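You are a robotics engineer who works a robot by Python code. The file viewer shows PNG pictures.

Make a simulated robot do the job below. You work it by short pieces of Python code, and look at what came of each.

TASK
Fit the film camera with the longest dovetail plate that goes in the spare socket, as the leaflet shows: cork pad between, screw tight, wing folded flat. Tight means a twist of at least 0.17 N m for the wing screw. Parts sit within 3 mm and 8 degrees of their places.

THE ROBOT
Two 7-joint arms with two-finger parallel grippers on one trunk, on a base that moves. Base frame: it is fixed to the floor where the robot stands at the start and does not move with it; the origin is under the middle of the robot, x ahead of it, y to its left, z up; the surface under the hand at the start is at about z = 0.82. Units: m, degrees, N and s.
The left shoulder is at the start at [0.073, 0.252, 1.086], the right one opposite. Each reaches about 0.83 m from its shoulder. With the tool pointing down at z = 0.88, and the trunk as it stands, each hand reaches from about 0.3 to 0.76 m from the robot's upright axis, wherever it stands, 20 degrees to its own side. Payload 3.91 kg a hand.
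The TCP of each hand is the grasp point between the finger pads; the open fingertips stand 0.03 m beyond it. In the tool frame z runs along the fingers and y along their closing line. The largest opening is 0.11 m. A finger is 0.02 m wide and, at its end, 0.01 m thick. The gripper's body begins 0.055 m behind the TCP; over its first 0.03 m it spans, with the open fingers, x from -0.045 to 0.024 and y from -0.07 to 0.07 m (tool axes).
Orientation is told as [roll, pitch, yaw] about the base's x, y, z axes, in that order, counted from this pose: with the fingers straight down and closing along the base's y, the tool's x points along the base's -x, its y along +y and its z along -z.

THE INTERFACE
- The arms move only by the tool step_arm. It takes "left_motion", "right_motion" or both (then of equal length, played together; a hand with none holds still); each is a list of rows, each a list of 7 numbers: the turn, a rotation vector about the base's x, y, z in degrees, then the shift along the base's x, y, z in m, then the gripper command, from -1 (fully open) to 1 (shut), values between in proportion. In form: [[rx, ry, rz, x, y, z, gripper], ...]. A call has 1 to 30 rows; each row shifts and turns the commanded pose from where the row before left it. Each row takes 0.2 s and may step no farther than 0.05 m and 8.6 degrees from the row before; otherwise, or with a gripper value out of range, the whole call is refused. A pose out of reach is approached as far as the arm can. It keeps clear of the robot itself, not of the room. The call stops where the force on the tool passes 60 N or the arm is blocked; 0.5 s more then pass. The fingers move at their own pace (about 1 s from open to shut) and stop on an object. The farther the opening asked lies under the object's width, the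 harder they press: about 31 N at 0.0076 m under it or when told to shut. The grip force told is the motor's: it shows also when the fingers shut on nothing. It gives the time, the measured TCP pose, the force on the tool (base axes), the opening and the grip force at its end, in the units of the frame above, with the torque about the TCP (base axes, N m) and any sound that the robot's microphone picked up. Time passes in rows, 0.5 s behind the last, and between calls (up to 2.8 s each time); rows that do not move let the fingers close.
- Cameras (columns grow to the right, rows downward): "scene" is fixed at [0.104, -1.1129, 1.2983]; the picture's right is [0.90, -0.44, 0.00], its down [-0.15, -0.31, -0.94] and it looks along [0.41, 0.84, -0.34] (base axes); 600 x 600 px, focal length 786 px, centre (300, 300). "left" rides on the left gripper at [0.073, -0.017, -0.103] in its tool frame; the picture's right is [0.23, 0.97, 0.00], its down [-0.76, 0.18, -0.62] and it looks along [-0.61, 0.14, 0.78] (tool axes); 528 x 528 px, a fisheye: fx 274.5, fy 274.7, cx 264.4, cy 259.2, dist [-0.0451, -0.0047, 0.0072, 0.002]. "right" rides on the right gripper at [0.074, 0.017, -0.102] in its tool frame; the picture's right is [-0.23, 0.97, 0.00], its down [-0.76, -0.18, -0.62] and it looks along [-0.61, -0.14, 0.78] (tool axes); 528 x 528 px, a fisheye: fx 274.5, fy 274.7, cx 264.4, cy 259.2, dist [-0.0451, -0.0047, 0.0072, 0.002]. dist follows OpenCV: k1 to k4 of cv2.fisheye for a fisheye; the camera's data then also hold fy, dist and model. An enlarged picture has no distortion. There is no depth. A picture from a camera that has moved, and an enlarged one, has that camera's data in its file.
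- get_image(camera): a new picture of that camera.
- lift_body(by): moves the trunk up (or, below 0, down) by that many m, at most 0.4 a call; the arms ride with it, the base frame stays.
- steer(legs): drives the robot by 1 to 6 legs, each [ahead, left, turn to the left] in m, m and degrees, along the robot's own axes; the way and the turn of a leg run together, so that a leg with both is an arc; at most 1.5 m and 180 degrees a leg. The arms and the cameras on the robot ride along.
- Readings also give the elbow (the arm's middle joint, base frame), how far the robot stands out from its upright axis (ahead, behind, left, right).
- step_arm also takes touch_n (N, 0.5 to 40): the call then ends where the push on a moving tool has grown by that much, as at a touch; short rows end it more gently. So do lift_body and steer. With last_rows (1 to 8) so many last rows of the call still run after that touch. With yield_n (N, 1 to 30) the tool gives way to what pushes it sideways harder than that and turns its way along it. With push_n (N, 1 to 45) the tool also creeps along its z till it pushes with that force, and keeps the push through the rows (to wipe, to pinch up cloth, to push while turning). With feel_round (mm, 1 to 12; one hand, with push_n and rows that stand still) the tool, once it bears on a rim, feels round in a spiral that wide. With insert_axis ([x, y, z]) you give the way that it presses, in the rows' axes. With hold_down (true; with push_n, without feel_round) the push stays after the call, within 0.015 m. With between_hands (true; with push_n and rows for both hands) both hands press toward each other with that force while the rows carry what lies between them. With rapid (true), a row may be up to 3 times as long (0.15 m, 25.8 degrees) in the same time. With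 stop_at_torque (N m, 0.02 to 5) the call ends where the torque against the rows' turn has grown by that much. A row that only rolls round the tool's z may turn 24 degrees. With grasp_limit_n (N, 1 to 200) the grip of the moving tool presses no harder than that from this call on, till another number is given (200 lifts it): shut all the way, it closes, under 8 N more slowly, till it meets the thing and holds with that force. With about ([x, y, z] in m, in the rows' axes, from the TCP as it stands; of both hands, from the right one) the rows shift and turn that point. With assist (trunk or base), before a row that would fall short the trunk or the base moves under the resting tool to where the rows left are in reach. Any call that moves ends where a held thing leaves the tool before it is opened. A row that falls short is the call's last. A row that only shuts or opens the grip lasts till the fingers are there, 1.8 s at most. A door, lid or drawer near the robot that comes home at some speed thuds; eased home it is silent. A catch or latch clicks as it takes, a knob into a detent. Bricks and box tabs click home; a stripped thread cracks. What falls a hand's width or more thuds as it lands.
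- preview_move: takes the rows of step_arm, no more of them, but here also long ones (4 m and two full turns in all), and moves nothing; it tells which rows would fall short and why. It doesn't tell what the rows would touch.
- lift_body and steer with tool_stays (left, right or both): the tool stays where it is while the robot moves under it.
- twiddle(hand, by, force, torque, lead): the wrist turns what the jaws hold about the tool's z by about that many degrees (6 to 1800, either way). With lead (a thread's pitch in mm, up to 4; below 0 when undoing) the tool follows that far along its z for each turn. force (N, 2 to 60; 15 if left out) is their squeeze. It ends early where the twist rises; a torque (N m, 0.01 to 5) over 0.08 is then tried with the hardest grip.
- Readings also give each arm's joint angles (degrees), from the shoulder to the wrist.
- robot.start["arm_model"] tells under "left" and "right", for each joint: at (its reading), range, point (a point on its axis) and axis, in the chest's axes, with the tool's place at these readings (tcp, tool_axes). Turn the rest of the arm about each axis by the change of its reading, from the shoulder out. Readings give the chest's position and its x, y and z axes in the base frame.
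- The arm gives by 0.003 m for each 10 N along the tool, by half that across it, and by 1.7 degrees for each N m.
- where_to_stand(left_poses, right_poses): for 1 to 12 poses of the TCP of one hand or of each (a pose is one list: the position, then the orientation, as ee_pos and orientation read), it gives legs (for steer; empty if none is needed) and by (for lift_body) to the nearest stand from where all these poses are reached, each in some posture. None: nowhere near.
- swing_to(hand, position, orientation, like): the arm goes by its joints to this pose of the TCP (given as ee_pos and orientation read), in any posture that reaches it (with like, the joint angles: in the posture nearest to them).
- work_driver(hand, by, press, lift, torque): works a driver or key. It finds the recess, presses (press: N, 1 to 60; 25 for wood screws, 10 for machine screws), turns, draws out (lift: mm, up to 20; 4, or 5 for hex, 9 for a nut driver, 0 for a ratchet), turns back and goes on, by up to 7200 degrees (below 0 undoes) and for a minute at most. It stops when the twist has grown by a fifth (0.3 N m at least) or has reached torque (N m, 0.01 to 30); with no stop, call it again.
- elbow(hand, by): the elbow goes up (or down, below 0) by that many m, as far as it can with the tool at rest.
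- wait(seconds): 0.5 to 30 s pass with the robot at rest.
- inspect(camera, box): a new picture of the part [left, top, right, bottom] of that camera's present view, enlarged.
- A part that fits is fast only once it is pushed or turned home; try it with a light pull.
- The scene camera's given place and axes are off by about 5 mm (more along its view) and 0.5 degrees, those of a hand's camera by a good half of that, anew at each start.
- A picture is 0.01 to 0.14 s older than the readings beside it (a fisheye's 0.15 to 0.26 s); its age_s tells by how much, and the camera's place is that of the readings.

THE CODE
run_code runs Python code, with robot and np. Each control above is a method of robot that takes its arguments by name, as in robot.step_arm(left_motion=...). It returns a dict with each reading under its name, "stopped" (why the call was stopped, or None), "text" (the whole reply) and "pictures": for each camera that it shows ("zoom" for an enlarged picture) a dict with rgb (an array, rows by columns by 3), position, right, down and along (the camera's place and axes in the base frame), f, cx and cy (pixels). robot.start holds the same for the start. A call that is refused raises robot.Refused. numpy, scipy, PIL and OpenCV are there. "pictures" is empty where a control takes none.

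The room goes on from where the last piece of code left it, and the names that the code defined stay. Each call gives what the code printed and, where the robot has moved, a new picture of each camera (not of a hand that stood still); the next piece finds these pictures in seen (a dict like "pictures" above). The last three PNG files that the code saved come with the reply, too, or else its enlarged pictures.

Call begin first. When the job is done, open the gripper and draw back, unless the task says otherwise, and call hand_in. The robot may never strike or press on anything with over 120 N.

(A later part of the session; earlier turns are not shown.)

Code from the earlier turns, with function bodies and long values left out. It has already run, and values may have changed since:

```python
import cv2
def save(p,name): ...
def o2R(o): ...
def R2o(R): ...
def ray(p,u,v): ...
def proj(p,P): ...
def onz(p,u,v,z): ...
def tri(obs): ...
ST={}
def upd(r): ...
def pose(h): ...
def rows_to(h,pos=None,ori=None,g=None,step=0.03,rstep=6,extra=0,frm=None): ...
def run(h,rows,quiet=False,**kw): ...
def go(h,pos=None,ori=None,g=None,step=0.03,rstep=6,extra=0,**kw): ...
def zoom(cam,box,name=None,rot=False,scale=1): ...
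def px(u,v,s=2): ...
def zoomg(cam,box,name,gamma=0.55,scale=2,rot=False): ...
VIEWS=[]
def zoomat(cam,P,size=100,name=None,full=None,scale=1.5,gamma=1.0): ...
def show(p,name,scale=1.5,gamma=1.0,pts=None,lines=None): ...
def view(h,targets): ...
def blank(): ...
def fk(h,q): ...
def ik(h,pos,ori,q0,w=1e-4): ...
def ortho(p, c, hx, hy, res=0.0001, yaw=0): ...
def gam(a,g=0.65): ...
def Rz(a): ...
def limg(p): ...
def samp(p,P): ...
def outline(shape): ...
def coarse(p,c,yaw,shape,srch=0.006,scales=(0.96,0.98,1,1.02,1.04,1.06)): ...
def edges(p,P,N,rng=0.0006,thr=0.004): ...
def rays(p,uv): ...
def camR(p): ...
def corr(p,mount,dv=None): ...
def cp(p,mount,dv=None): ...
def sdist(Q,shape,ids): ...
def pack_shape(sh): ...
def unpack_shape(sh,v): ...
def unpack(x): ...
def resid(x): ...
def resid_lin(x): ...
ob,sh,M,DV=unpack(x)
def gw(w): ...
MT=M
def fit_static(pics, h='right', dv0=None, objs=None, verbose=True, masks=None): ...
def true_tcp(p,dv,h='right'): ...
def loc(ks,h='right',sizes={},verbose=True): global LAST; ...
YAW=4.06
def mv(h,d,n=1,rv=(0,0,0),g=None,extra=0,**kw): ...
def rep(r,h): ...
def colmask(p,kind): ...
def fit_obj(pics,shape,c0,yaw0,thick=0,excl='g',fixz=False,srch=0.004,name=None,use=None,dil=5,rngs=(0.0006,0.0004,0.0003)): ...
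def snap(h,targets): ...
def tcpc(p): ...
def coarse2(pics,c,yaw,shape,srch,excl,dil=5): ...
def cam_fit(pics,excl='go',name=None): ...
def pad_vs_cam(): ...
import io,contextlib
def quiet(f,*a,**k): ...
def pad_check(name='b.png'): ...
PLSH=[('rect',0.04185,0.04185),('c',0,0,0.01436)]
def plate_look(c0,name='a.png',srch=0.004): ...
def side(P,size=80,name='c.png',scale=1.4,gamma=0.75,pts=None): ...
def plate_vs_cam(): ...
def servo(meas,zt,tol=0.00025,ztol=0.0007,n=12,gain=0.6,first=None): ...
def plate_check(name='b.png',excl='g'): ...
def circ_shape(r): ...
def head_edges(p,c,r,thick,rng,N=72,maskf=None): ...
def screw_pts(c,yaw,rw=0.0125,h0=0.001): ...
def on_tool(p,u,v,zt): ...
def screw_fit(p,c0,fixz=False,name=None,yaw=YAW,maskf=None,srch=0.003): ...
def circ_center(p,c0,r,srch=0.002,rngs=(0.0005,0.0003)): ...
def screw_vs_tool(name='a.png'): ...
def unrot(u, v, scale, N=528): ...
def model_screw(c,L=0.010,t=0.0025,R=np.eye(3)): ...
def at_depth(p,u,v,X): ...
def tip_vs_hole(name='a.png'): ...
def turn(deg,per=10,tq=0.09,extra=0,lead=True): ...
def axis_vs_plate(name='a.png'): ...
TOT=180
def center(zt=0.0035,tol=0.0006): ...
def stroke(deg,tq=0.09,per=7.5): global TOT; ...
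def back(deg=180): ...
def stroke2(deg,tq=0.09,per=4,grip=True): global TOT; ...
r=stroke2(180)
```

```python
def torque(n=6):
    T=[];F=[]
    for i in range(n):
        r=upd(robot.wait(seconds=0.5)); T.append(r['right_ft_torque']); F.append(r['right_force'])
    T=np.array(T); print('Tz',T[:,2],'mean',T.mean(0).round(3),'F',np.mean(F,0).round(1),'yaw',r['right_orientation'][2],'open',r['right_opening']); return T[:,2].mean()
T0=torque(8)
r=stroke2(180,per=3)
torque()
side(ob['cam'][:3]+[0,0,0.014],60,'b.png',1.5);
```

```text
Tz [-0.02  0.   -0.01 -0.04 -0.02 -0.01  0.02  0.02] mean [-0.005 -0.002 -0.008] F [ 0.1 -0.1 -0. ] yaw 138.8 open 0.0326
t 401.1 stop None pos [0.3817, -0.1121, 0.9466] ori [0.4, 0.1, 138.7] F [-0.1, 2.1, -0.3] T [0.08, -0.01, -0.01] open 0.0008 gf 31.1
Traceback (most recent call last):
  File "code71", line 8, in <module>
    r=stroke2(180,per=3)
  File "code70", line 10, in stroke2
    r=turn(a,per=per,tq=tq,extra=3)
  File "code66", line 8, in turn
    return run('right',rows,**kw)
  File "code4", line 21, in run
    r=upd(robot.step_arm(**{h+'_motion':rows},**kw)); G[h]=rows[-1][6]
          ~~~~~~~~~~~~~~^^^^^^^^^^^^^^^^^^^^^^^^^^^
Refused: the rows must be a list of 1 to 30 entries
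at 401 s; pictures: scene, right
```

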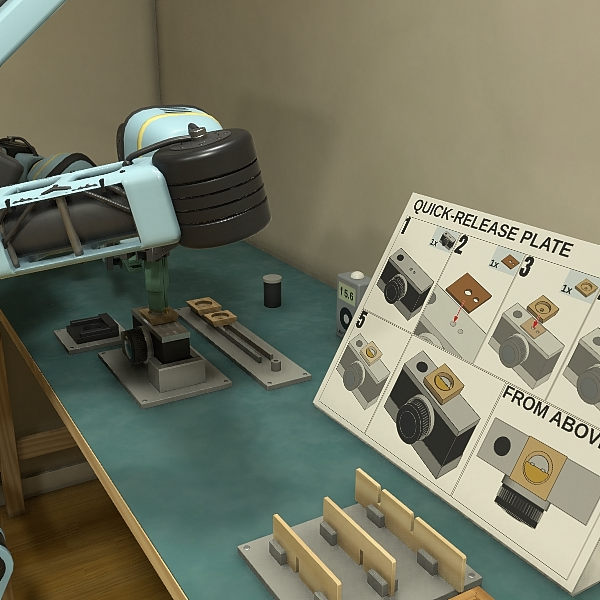

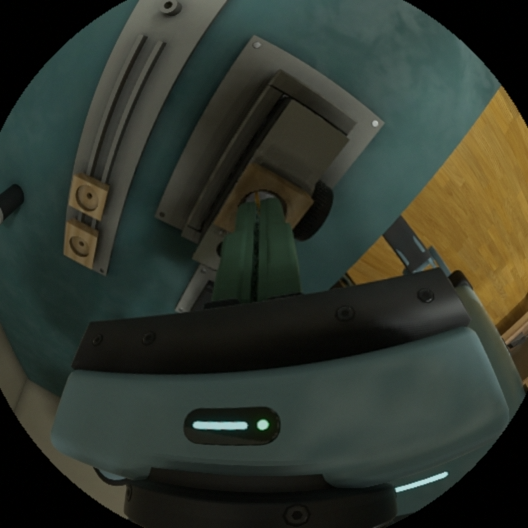

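```python
for i in range(4):
    r=stroke2(45,per=3,grip=False)
    if r['stopped'] or r['right_ft_torque'][2]>0.08: break
torque()
side(ob['cam'][:3]+[0,0,0.014],60,'b.png',1.5);
```

```text
t 404.8 stop None pos [0.3797, -0.1117, 0.9467] ori [0.3, 0.1, 94.2] F [2.1, -1.9, 0.3] T [0.03, -0.02, 0.03] open 0.0008 gf 31.4
turned 44.5 total 1079.0
t 408.5 stop None pos [0.3801, -0.1115, 0.9464] ori [0.4, 0.3, 49.0] F [-0.9, 0.3, -0.5] T [0.0, 0.01, 0.01] open 0.0008 gf 30.8
turned 45.2 total 1124.2
t 412.2 stop None pos [0.3808, -0.1114, 0.9456] ori [0.5, 0.1, 3.9] F [0.3, 0.7, 0.1] T [0.02, 0.01, 0.0] open 0.0008 gf 30.5
turned 45.1 total 1169.3
t 415.9 stop None pos [0.3808, -0.1112, 0.9454] ori [0.5, 0.1, -40.9] F [-1.0, -1.0, -0.6] T [0.01, 0.0, 0.03] open 0.0008 gf 30.9
turned 44.8 total 1214.1
Tz [0.03 0.02 0.01 0.02 0.02 0.  ] mean [ 0.    -0.002  0.017] F [-0.3 -0.2  0. ] yaw -40.9 open 0.0008
at 419 s; pictures: scene, right, b.png
```

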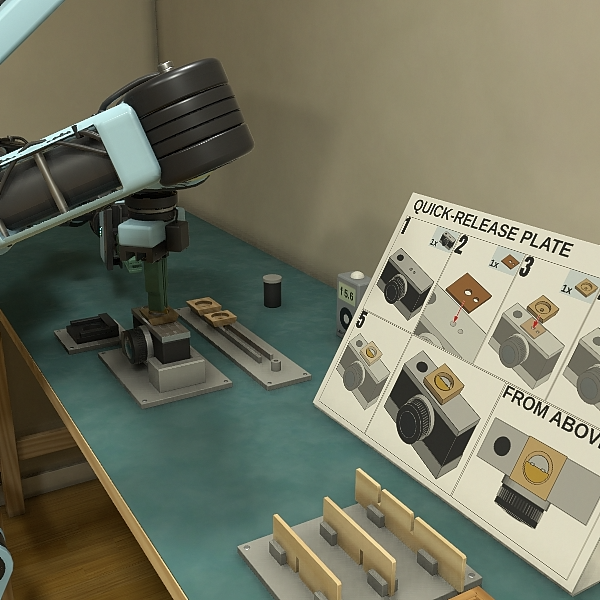

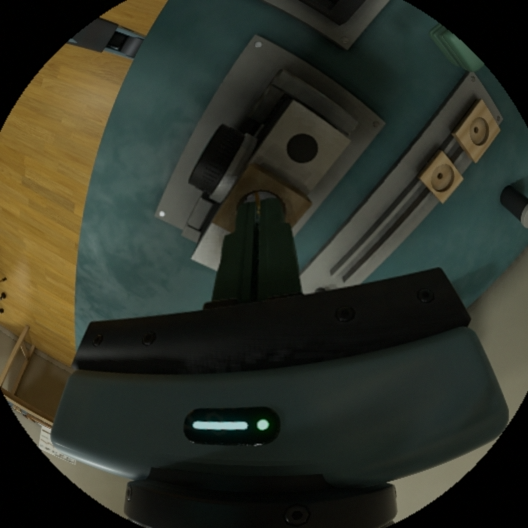

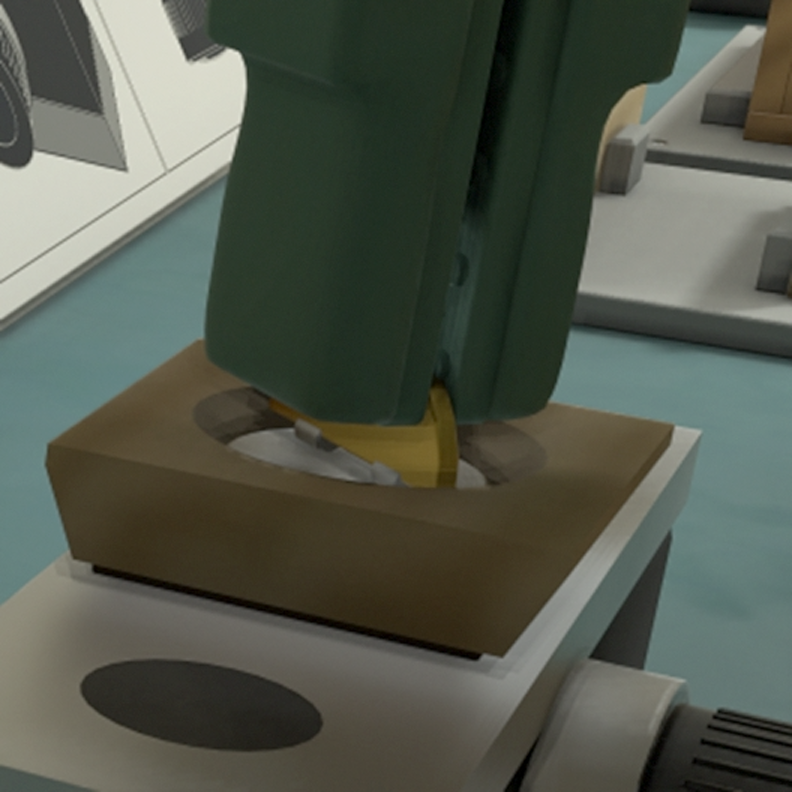

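```python
back(); c,c2,dy,pics=center(0.003); print((c-c2)*1000,dy)
def rel_pose(name='c.png'):
    upd(robot.wait(seconds=0.5)); cc=ob['cam'][:3]
    pics=snap('right',[(cc+[0,0,0.0117],120),(cc+Rz(YAW)@[0,-0.042,0],120),(cc+Rz(YAW)@[0,0.045,0],100)])
    c,y=cam_fit(pics[1:]+pics[:1])
    best=None
    for yy in (-4,-2,0,2):
        c2=coarse2(pics[:1],c+[0,0,0.0117],y+yy,PLSH,0.002,'g')
        f=io.StringIO()
        with contextlib.redirect_stdout(f): c2,y2=fit_obj(pics[:1],PLSH,c2,y+yy,dil=2,srch=0)
        n=int(f.getvalue().split('inl')[1].split()[0])
        if best is None or n>best[0]: best=(n,c2,y2)
    n,c2,y2=best
    show(pics[0],name,1.5,0.7,pts=np.r_[outline(sh['cam'])[0]@Rz(y).T+c,outline(PLSH)[0]@Rz(y2).T+c2])
    print('plate-cam',((c2-c)*1000).round(2),'plate yaw rel',round(y2-y,2),'inl',n)
    return c,y,c2,y2,pics
rel_pose();
side(ob['cam'][:3]+[0,0,0.014],60,'b.png',1.5);
```

```text
t 423.0 stop None pos [0.3802, -0.1124, 0.9475] ori [0.3, 0.1, 139.0] F [-0.3, 0.4, 0.0] T [-0.01, 0.02, 0.01] open 0.0331 gf 0.1
[ 0.51  0.02 -3.43] 2.97 [0.7, 0.5, 0.4]
[ 0.5134  0.0186 -3.4347] 2.9745290136109825
  fit [0.38065, -0.11041, 0.89789] 3.7 n 39 inl 36 med 0.063
plate-cam [ 0.24 -1.27 13.13] plate yaw rel -0.72 inl 76
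at 426 s; pictures: scene, right, a.png, c.png, b.png
```

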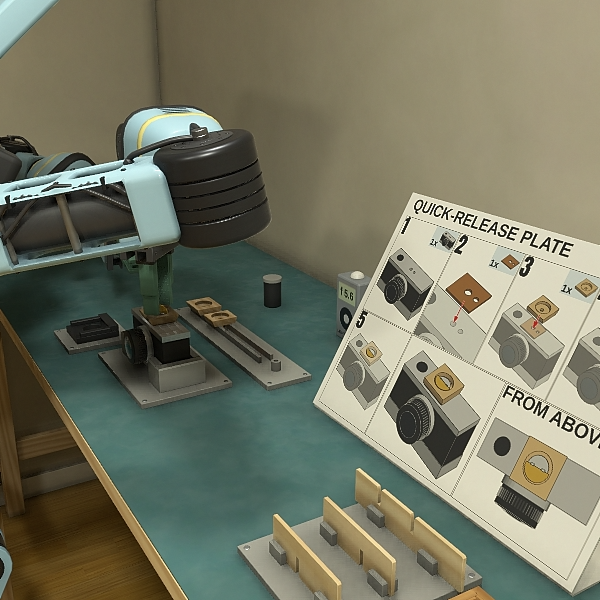

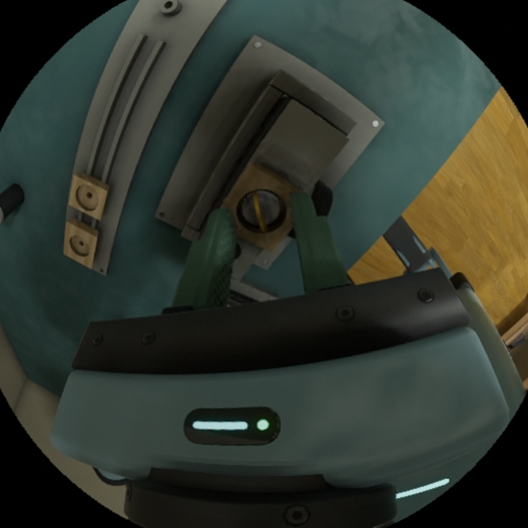

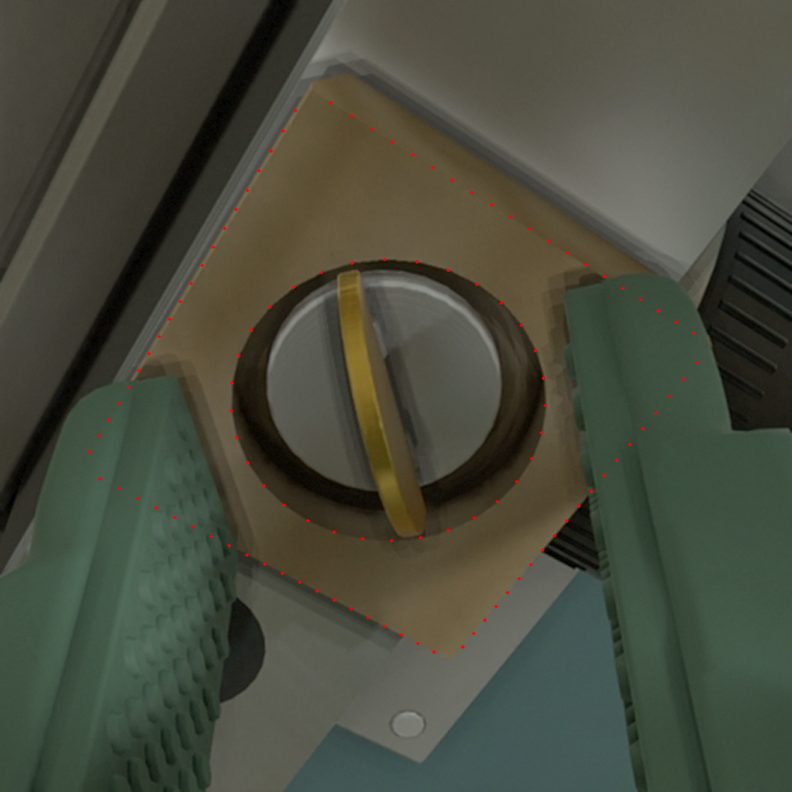

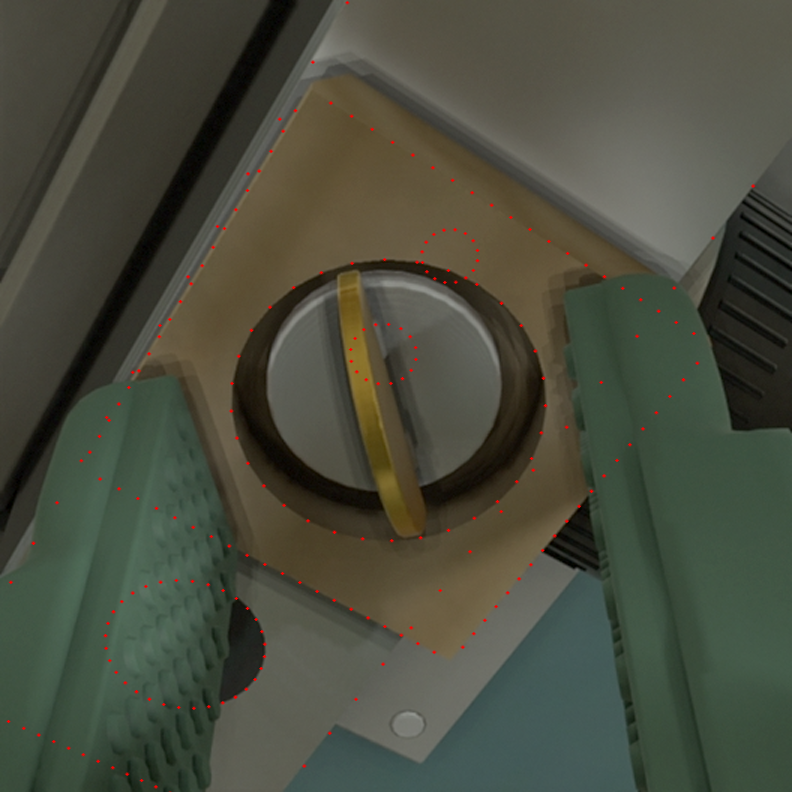

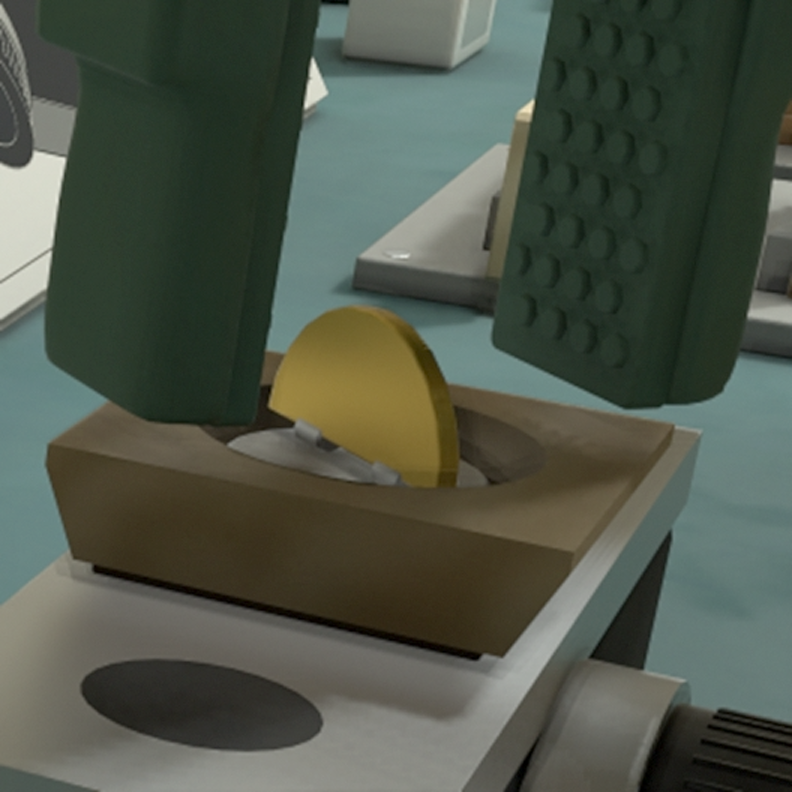

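```python
run('right',[[0]*6+[gw(0.008)]]*4,quiet=True); r=run('right',[[0]*6+[1]]*5)
for i in range(10):
    r=stroke2(16,per=2,grip=False,tq=0.12)
    t=torque(3)
    if r['stopped'] or t>0.09: break
side(ob['cam'][:3]+[0,0,0.014],60,'b.png',1.5);
```

```text
t 428.6 stop None pos [0.381, -0.1115, 0.9457] ori [0.3, 0.1, 138.7] F [0.6, 0.6, 0.0] T [0.0, -0.02, -0.02] open 0.0008 gf 30.3
t 432.1 stop None pos [0.3812, -0.1116, 0.9457] ori [0.7, 0.2, 123.3] F [-0.9, 1.8, -0.2] T [0.0, 0.07, 0.0] open 0.0008 gf 30.8
turned 15.4 total 1229.5
Tz [0.03 0.01 0.06] mean [0.02  0.077 0.033] F [-1.1  1.8  0. ] yaw 123.2 open 0.0008
t 435.9 stop None pos [0.381, -0.111, 0.9456] ori [0.8, 0.2, 106.8] F [0.2, 1.0, 0.1] T [0.0, 0.04, 0.0] open 0.0008 gf 30.9
turned 16.4 total 1245.9
Tz [0.03 0.01 0.03] mean [-0.01   0.047  0.023] F [-0.2  0.5 -0.4] yaw 106.8 open 0.0008
t 441.3 stop None pos [0.3808, -0.111, 0.9456] ori [0.6, 0.4, 91.0] F [0.4, -0.8, -1.0] T [-0.01, 0.04, 0.06] open 0.0008 gf 31.3
turned 15.8 total 1261.7
Tz [0.07 0.02 0.04] mean [-0.007  0.017  0.043] F [ 0.7 -0.2 -0.2] yaw 90.9 open 0.0008
t 446.0 stop stopped in row 8 (right hand): the torque grew by the amount asked; the commanded pose is now the measured one pos [0.3809, -0.1124, 0.9467] ori [0.5, 0.3, 78.5] F [-0.2, -1.1, -0.7] T [0.02, 0.01, -0.05] open 0.0008 gf 31.2
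   >> stopped in row 8 (right hand): the torque grew by the amount asked; the commanded pose is now the measured one
turned 12.4 total 1274.1
Tz [-0.06 -0.02  0.  ] mean [ 0.013  0.033 -0.027] F [ 0.2  0.  -0.2] yaw 78.5 open 0.0008
at 448 s; pictures: scene, right, b.png
```

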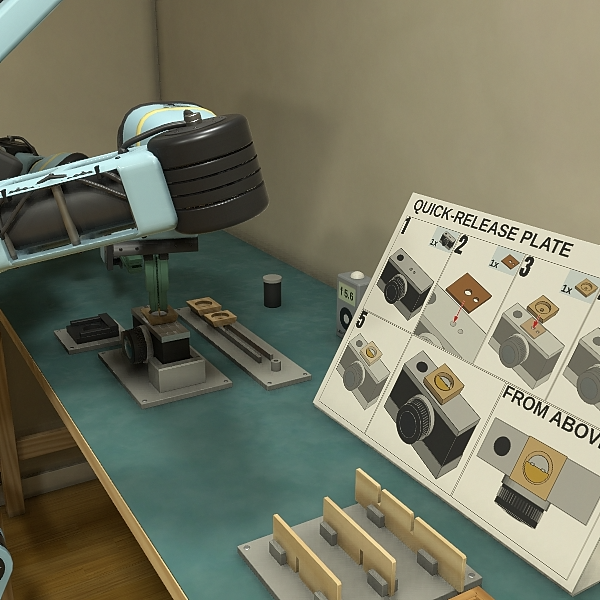

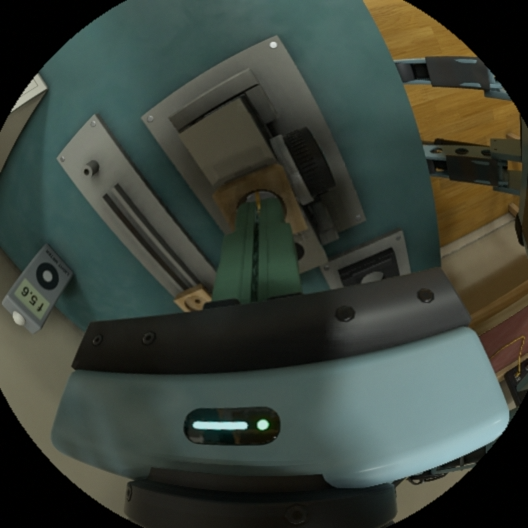

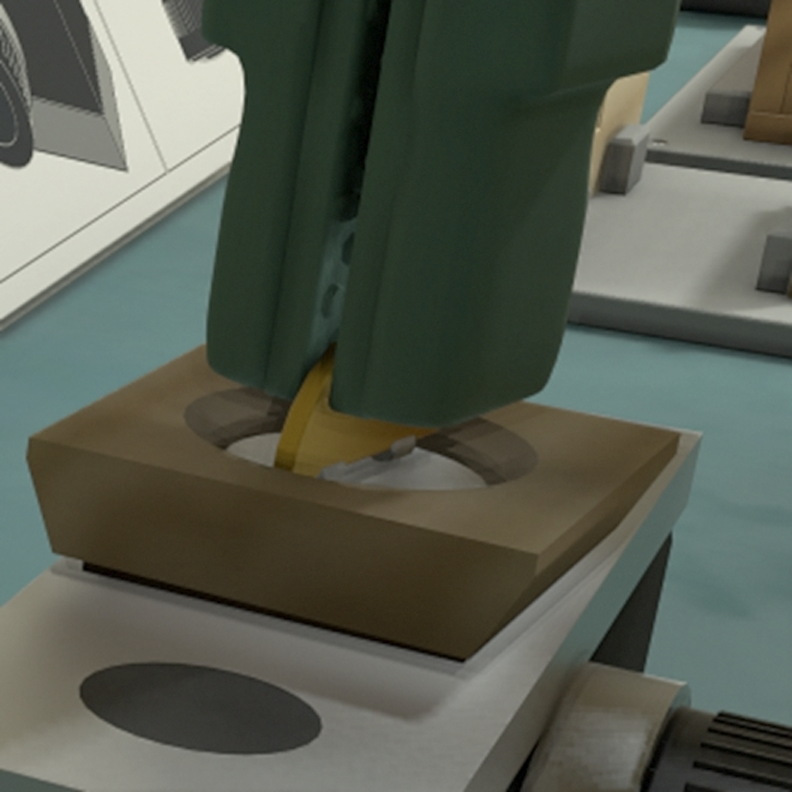

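```python
run('right',[[0]*6+[gw(0.033)]]*5,quiet=True)
r=mv('right',[0,0,0.025],5,rv=(0,0,15),extra=2)
def rel_pose(name='c.png',yys=(-8,-6,-4,-2,0,2)):
    upd(robot.wait(seconds=0.5)); cc=ob['cam'][:3]
    pics=snap('right',[(cc+[0,0,0.0117],110),(cc+Rz(YAW)@[0,-0.042,0],120),(cc+Rz(YAW)@[0,0.045,0],100)])
    c,y=cam_fit(pics[1:]+pics[:1])
    best=None
    for yy in yys:
        c2=coarse2(pics[:1],c+[0,0,0.0117],y+yy,PLSH,0.002,'g')
        f=io.StringIO()
        with contextlib.redirect_stdout(f): c2,y2=fit_obj(pics[:1],PLSH,c2,y+yy,dil=2,srch=0)
        n=int(f.getvalue().split('inl')[1].split()[0])
        if best is None or n>best[0]: best=(n,c2,y2)
    n,c2,y2=best
    show(pics[0],name,1.5,0.7,pts=np.r_[outline(sh['cam'])[0]@Rz(y).T+c,outline(PLSH)[0]@Rz(y2).T+c2])
    print('plate-cam',((c2-c)*1000).round(2),'plate yaw rel',round(y2-y,2),'inl',n)
    return c,y,c2,y2,pics
rel_pose()
side(ob['cam'][:3]+[0,0,0.010],60,'b.png',1.5)
zoomat('scene',ob['cam'][:3]+[0,0,0.01],50,'a.png',scale=1.2,gamma=0.7);
```

```text
t 450.6 stop None pos [0.38, -0.1113, 0.9705] ori [0.4, 0.0, 93.6] F [0.3, -0.8, -0.1] T [0.0, 0.01, -0.03] open 0.0329 gf 0.1
  fit [0.38071, -0.10959, 0.90042] 3.66 n 98 inl 90 med 0.046
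plate-cam [ 0.32 -0.24 11.42] plate yaw rel -4.92 inl 90
at 451 s; pictures: scene, right, c.png, b.png, a.png
```

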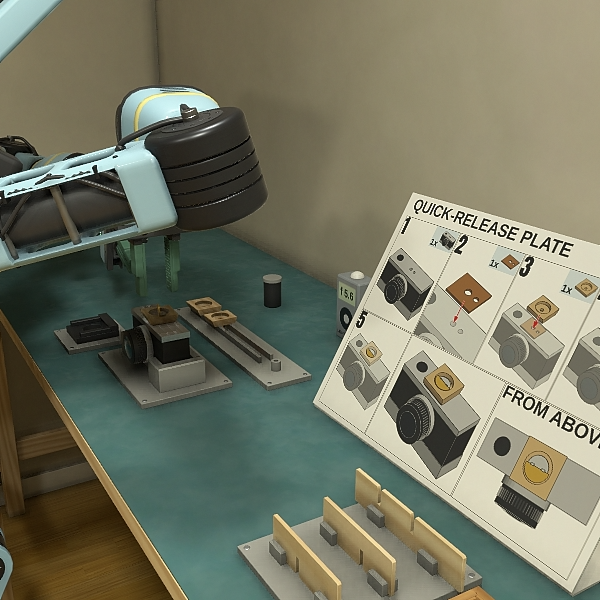

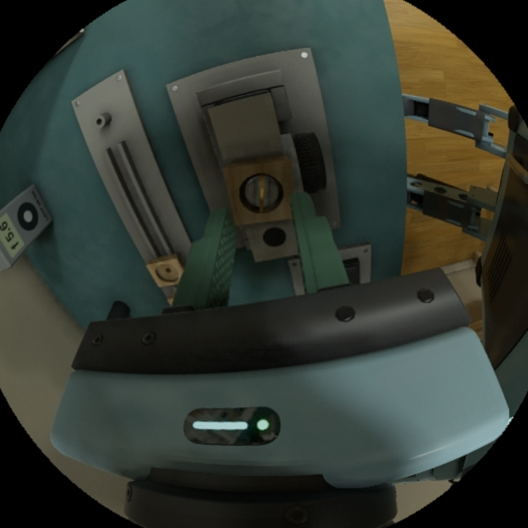

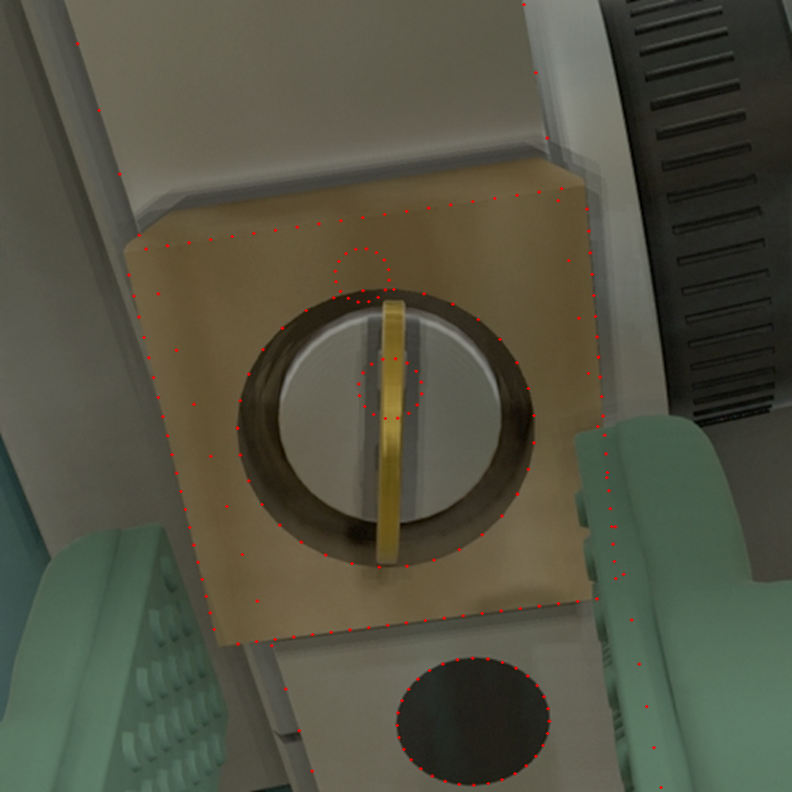

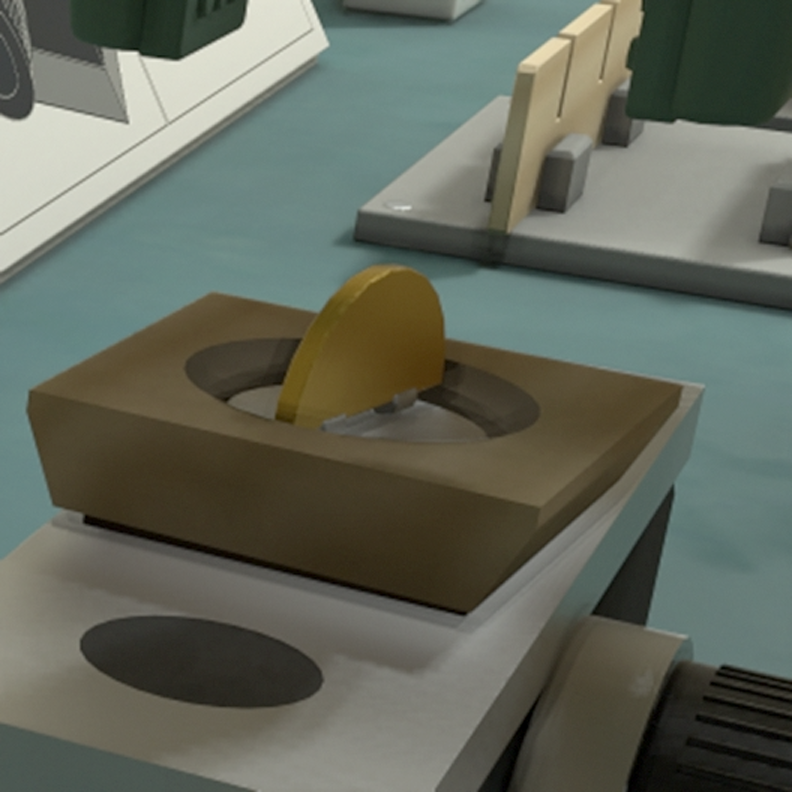

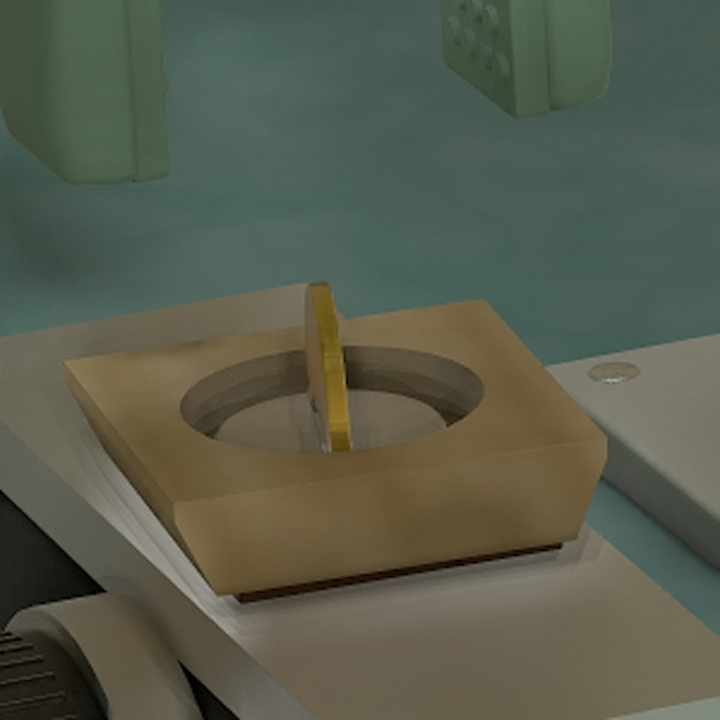

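```python
def plate_axis(yaw0,zt=0.0305,name='a.png'):
    upd(robot.wait(seconds=0.5)); cc=ob['cam'][:3]
    pics=snap('right',[(cc+[0,0,0.0117],120)])
    P,R=tcpc(pics[0])
    c2=coarse2(pics[:1],cc+[0,0,0.0117],yaw0,PLSH,0.004,'g')
    c2,y2=fit_obj(pics[:1],PLSH,c2,yaw0,dil=3,srch=0,excl='g')
    tip=P+R@np.array([-0.00035,0.0007,zt])
    show(pics[0],name,1.5,0.7,pts=outline(PLSH)[0]@Rz(y2).T+c2)
    print('plate-tips',((c2-tip)*1000).round(2),'plate yaw',round(y2,2),R2o(R).round(2))
    return c2,tip,y2,pics
P,R=pose('right')
r=go('right',[0.381,-0.111,0.968],[0,0,-1.2],g=gw(0.052),rstep=8,extra=2)
c,c2,y2,pics=plate_axis(-1.2); d=c-c2
r=mv('right',[d[0],d[1],d[2]+0.003],6,extra=2)
c,c2,y2,pics=servo(lambda:plate_axis(-1.2),-0.0055,tol=0.0006,ztol=0.0008,n=6)
print(y2,R2o(tcpc(pics[0])[1]))
side(ob['cam'][:3]+[0,0,0.010],60,'b.png',1.5);
```

```text
t 454.0 stop None pos [0.3815, -0.1114, 0.9692] ori [-0.3, 0.1, -1.0] F [1.3, 0.5, -0.7] T [-0.01, 0.03, 0.0] open 0.0516 gf 0.1
  fit [0.37992, -0.11088, 0.91357] -1.42 n 75 inl 55 med 0.042
plate-tips [ -2.2   -0.08 -23.8 ] plate yaw -1.42 [-0.15  0.2  -1.01]
t 456.2 stop None pos [0.3803, -0.1121, 0.9477] ori [-0.1, 0.1, -1.0] F [0.5, -0.3, -0.5] T [0.03, -0.03, -0.02] open 0.0516 gf 0.0
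[-0.28 -0.41  7.08] -1.38 [0.0, 0.2, 0.6]
[0.16 0.47 6.01] -1.25 [-0.3, 0.0, 0.6]
-1.2519479189091098 [-0.168   0.134  -0.8257]
at 461 s; pictures: scene, right, a.png, b.png
```

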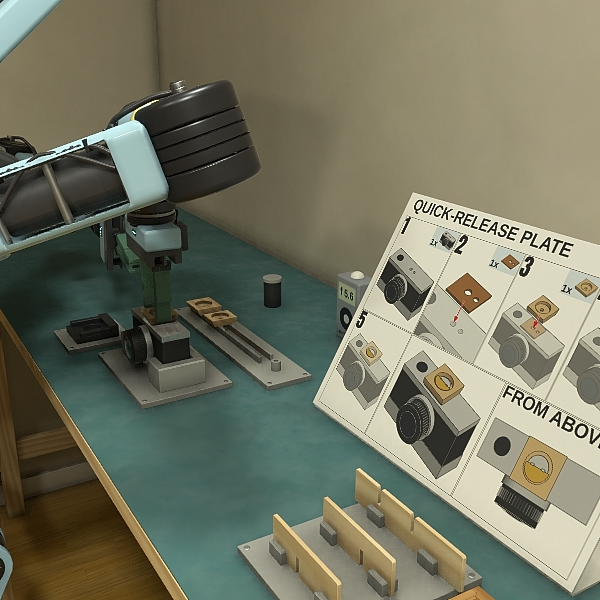

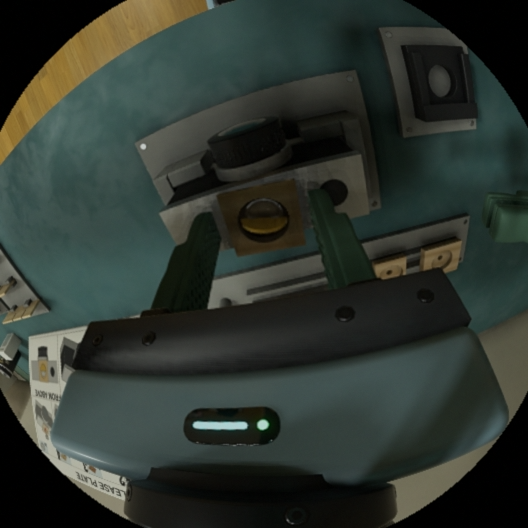

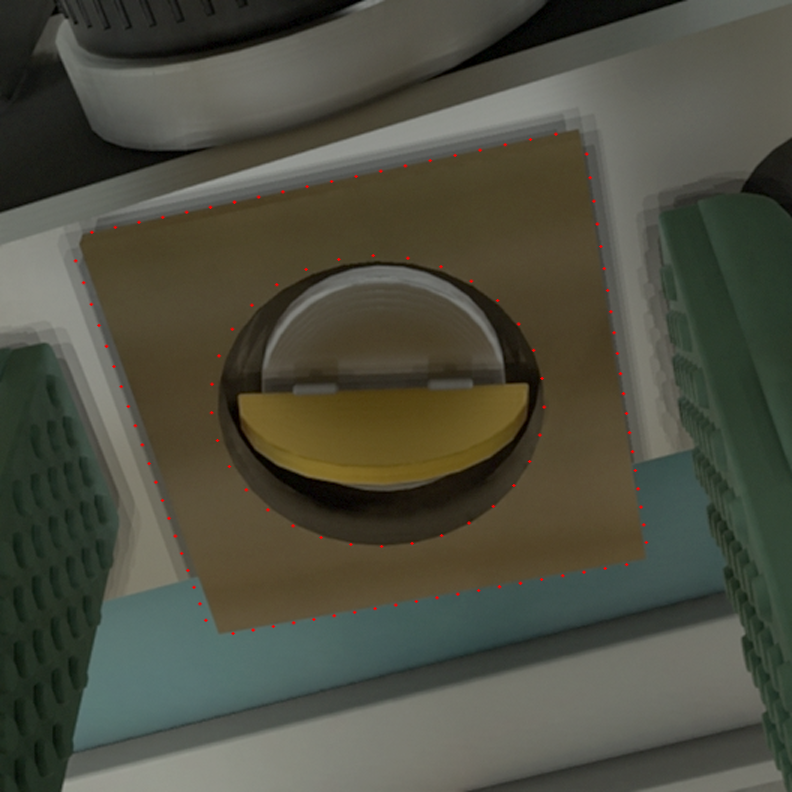

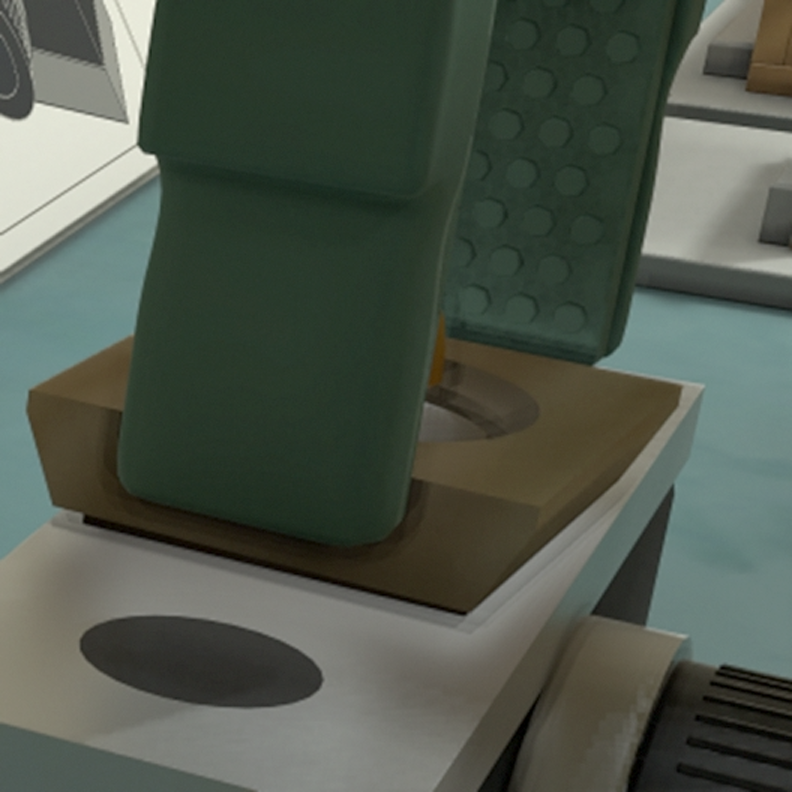

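```python
def plate_fit(pics,yaw0,c0=None):
    c0=ob['cam'][:3]+[0,0,0.0117] if c0 is None else c0; best=None
    for dz in (-0.003,-0.0015,0,0.0015):
        c2=coarse2(pics[:1],c0+[0,0,dz],yaw0,PLSH,0.004,'g')
        f=io.StringIO()
        with contextlib.redirect_stdout(f): c2,y2=fit_obj(pics[:1],PLSH,c2,yaw0,dil=3,srch=0,rngs=(0.0004,0.0003,0.0002))
        s=f.getvalue(); n=int(s.split('inl')[1].split()[0]); med=float(s.split('med')[1])
        if best is None or n-100*med>best[0]: best=(n-100*med,c2,y2,s)
    print(best[3].rstrip()); return best[1],best[2]
def plate_axis(yaw0,zt=0.0305,name='a.png'):
    upd(robot.wait(seconds=0.5)); cc=ob['cam'][:3]
    pics=snap('right',[(cc+[0,0,0.0117],120)])
    P,R=tcpc(pics[0]); c2,y2=plate_fit(pics,yaw0)
    tip=P+R@np.array([-0.00035,0.0007,zt])
    show(pics[0],name,1.5,0.7,pts=outline(PLSH)[0]@Rz(y2).T+c2)
    print('plate-tips',((c2-tip)*1000).round(2),'plate yaw',round(y2,2),R2o(R).round(2),ST['right_ee_pos'])
    return c2,tip,y2,pics
first=plate_axis(-1.2)
c,c2,y2,pics=servo(lambda:plate_axis(-1.2),-0.0058,tol=0.0006,ztol=0.0008,n=6,first=first)
print(ST['right_ee_pos'])
side(ob['cam'][:3]+[0,0,0.010],60,'b.png',1.5);
```

```text
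fit [0.37902, -0.11056, 0.9135] -1.23 n 67 inl 62 med 0.031
plate-tips [0.18 0.46 6.03] plate yaw -1.23 [-0.17  0.13 -0.82] [0.3787, -0.1124, 0.9393]
[0.3787, -0.1124, 0.9393]
at 461 s; pictures: scene, a.png, b.png
```

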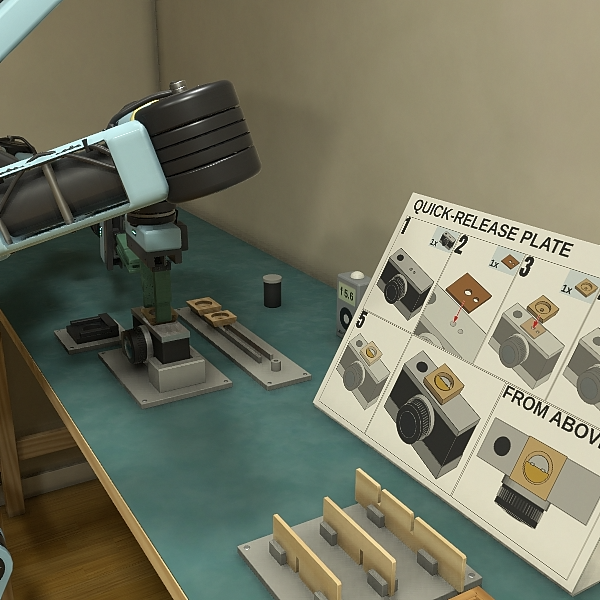

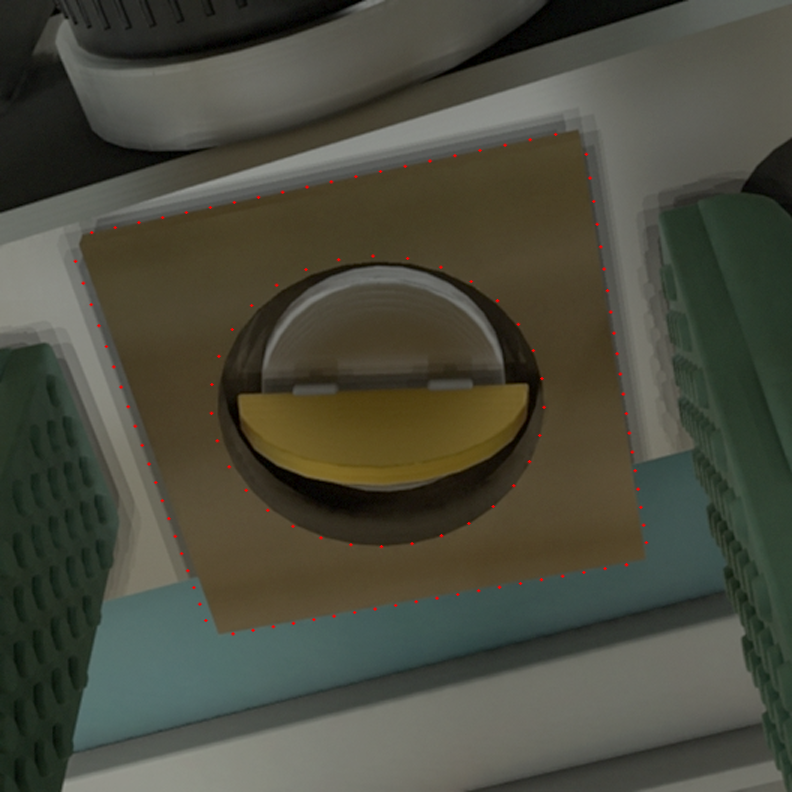

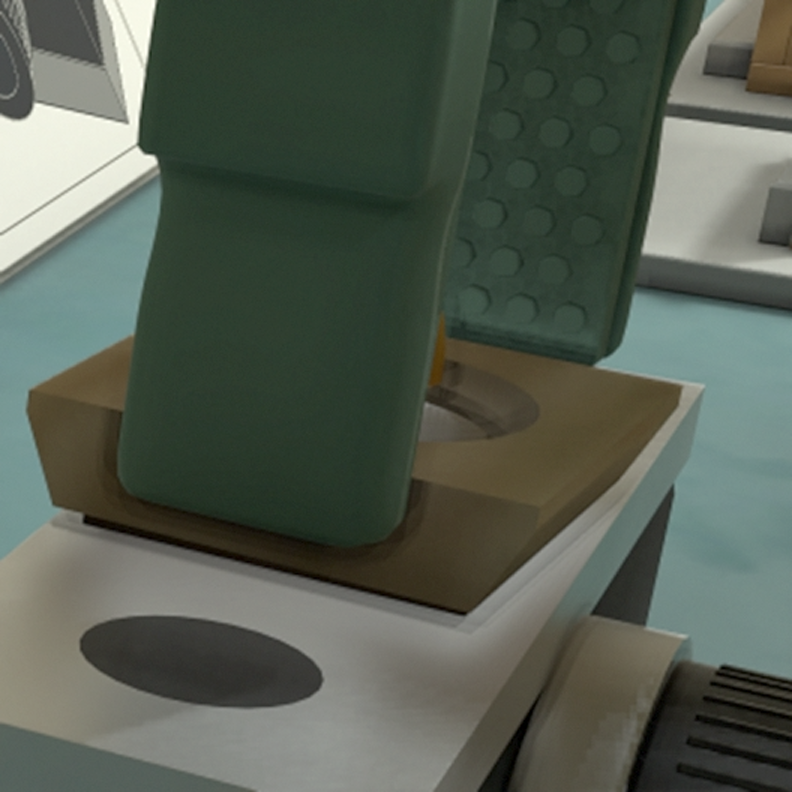

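```python
def chroma(p):
    a=cv2.GaussianBlur(p['rgb'].astype(np.float32),(0,0),0.9)+3
    ch=(a[...,0]-a[...,2])/(a[...,0]+a[...,2]); L=np.sqrt(a.mean(-1)/255)
    q=dict(p); q['L']=np.dstack([ch,0.45*L,0*L]).astype(np.float32); return q
_pf=plate_fit
def plate_fit(pics,yaw0,c0=None): return _pf([chroma(pics[0])],yaw0,c0)
first=plate_axis(-1.2)
c,c2,y2,pics=servo(lambda:plate_axis(-1.2),-0.0058,tol=0.0006,ztol=0.0008,n=6,first=first)
print(ST['right_ee_pos'])
side(ob['cam'][:3]+[0,0,0.010],60,'b.png',1.5);
```

```text
fit [0.38035, -0.11074, 0.91041] -1.26 n 70 inl 59 med 0.037
plate-tips [1.51 0.27 2.95] plate yaw -1.26 [-0.17  0.13 -0.82] [0.3787, -0.1124, 0.9393]
[-0.36 -0.37  5.12] -1.39 [0.2, 0.0, -0.3]
[0.3791, -0.1114, 0.9371]
at 463 s; pictures: scene, a.png, b.png
```

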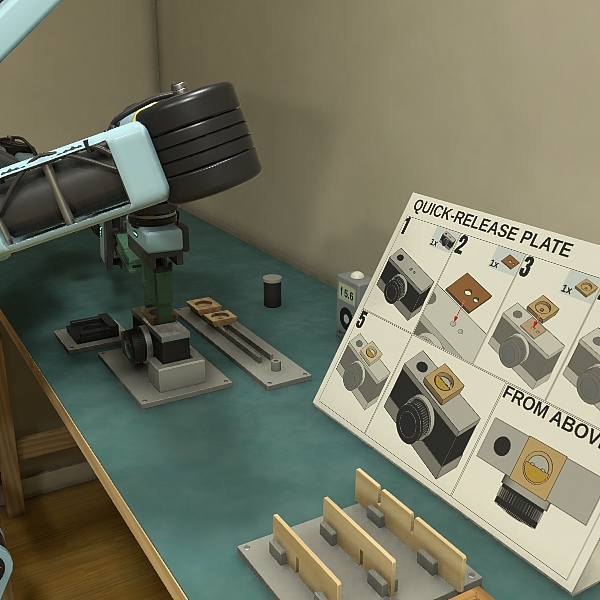

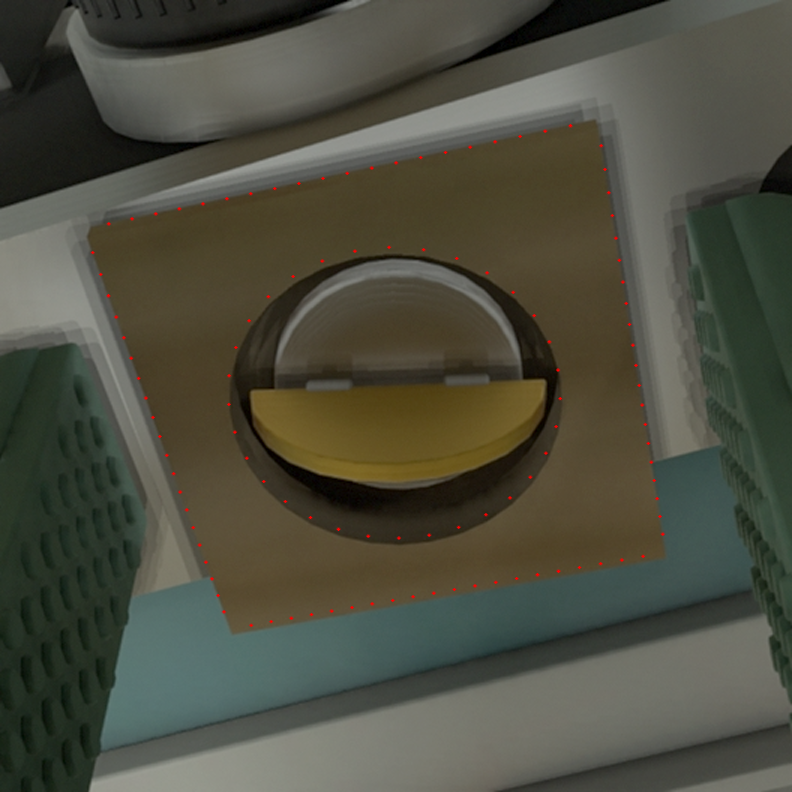

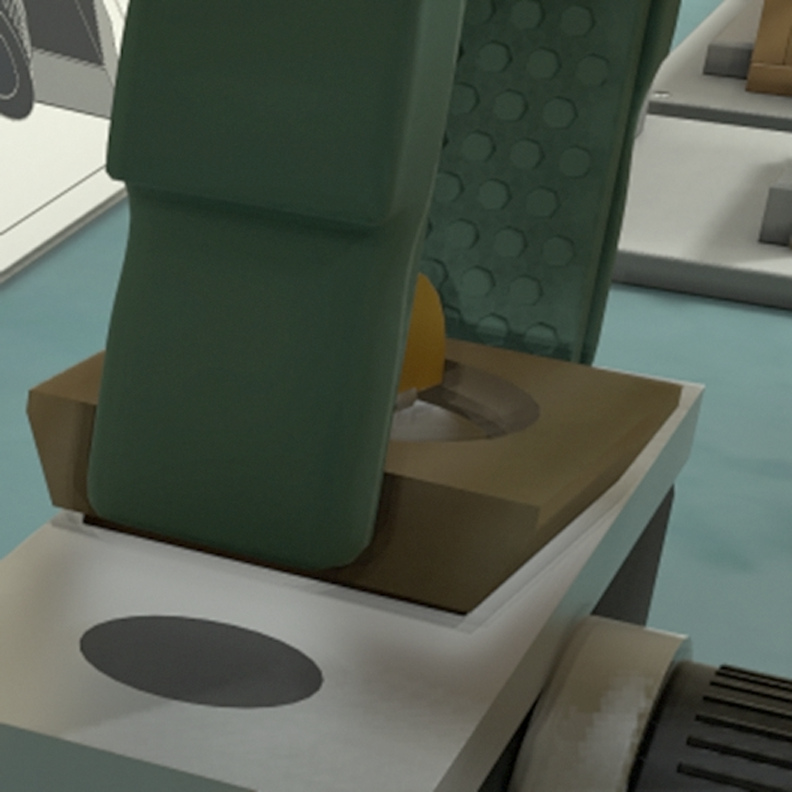

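```python
r=mv('right',[0,0,0],1,g=1,extra=7,grasp_limit_n=28)
for i in range(3):
    r=mv('right',[0,0,0],4,rv=(0,0,2.0),extra=3,stop_at_torque=0.35)
    torque(3)
    if r['stopped'] or abs(r['right_ft_torque'][2])>0.35: break
run('right',[[0]*6+[gw(0.052)]]*5,quiet=True)
r=mv('right',[0,0,0.035],7,extra=2)
rel_pose()
side(ob['cam'][:3]+[0,0,0.010],60,'b.png',1.5)
zoomat('scene',ob['cam'][:3]+[0,0,0.01],50,'a.png',scale=1.2,gamma=0.7);
```

```text
t 465.1 stop None pos [0.3792, -0.1117, 0.9372] ori [-0.2, 0.1, -1.0] F [-0.9, 0.2, 0.1] T [-0.03, -0.01, -0.01] open 0.041 gf 30.9
t 466.6 stop stopped in row 5 (right hand): the torque grew by the amount asked; the commanded pose is now the measured one pos [0.3792, -0.1117, 0.9372] ori [-0.2, 0.1, 0.1] F [-0.2, -0.3, 0.4] T [0.05, -0.04, -0.04] open 0.041 gf 30.6
   >> stopped in row 5 (right hand): the torque grew by the amount asked; the commanded pose is now the measured one
Tz [ 0.01 -0.02  0.03] mean [-0.003 -0.043  0.007] F [-0.7 -0.3 -0.1] yaw 0.1 open 0.041
t 471.4 stop None pos [0.3821, -0.11, 0.9708] ori [-0.2, 0.1, 0.1] F [-0.3, -0.1, -0.2] T [-0.01, 0.0, 0.03] open 0.0519 gf 0.0
  fit [0.38168, -0.11008, 0.90012] 4.66 n 124 inl 117 med 0.037
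plate-cam [-0.86 -0.04 13.58] plate yaw rel -4.98 inl 54
at 472 s; pictures: scene, right, c.png, b.png, a.png
```

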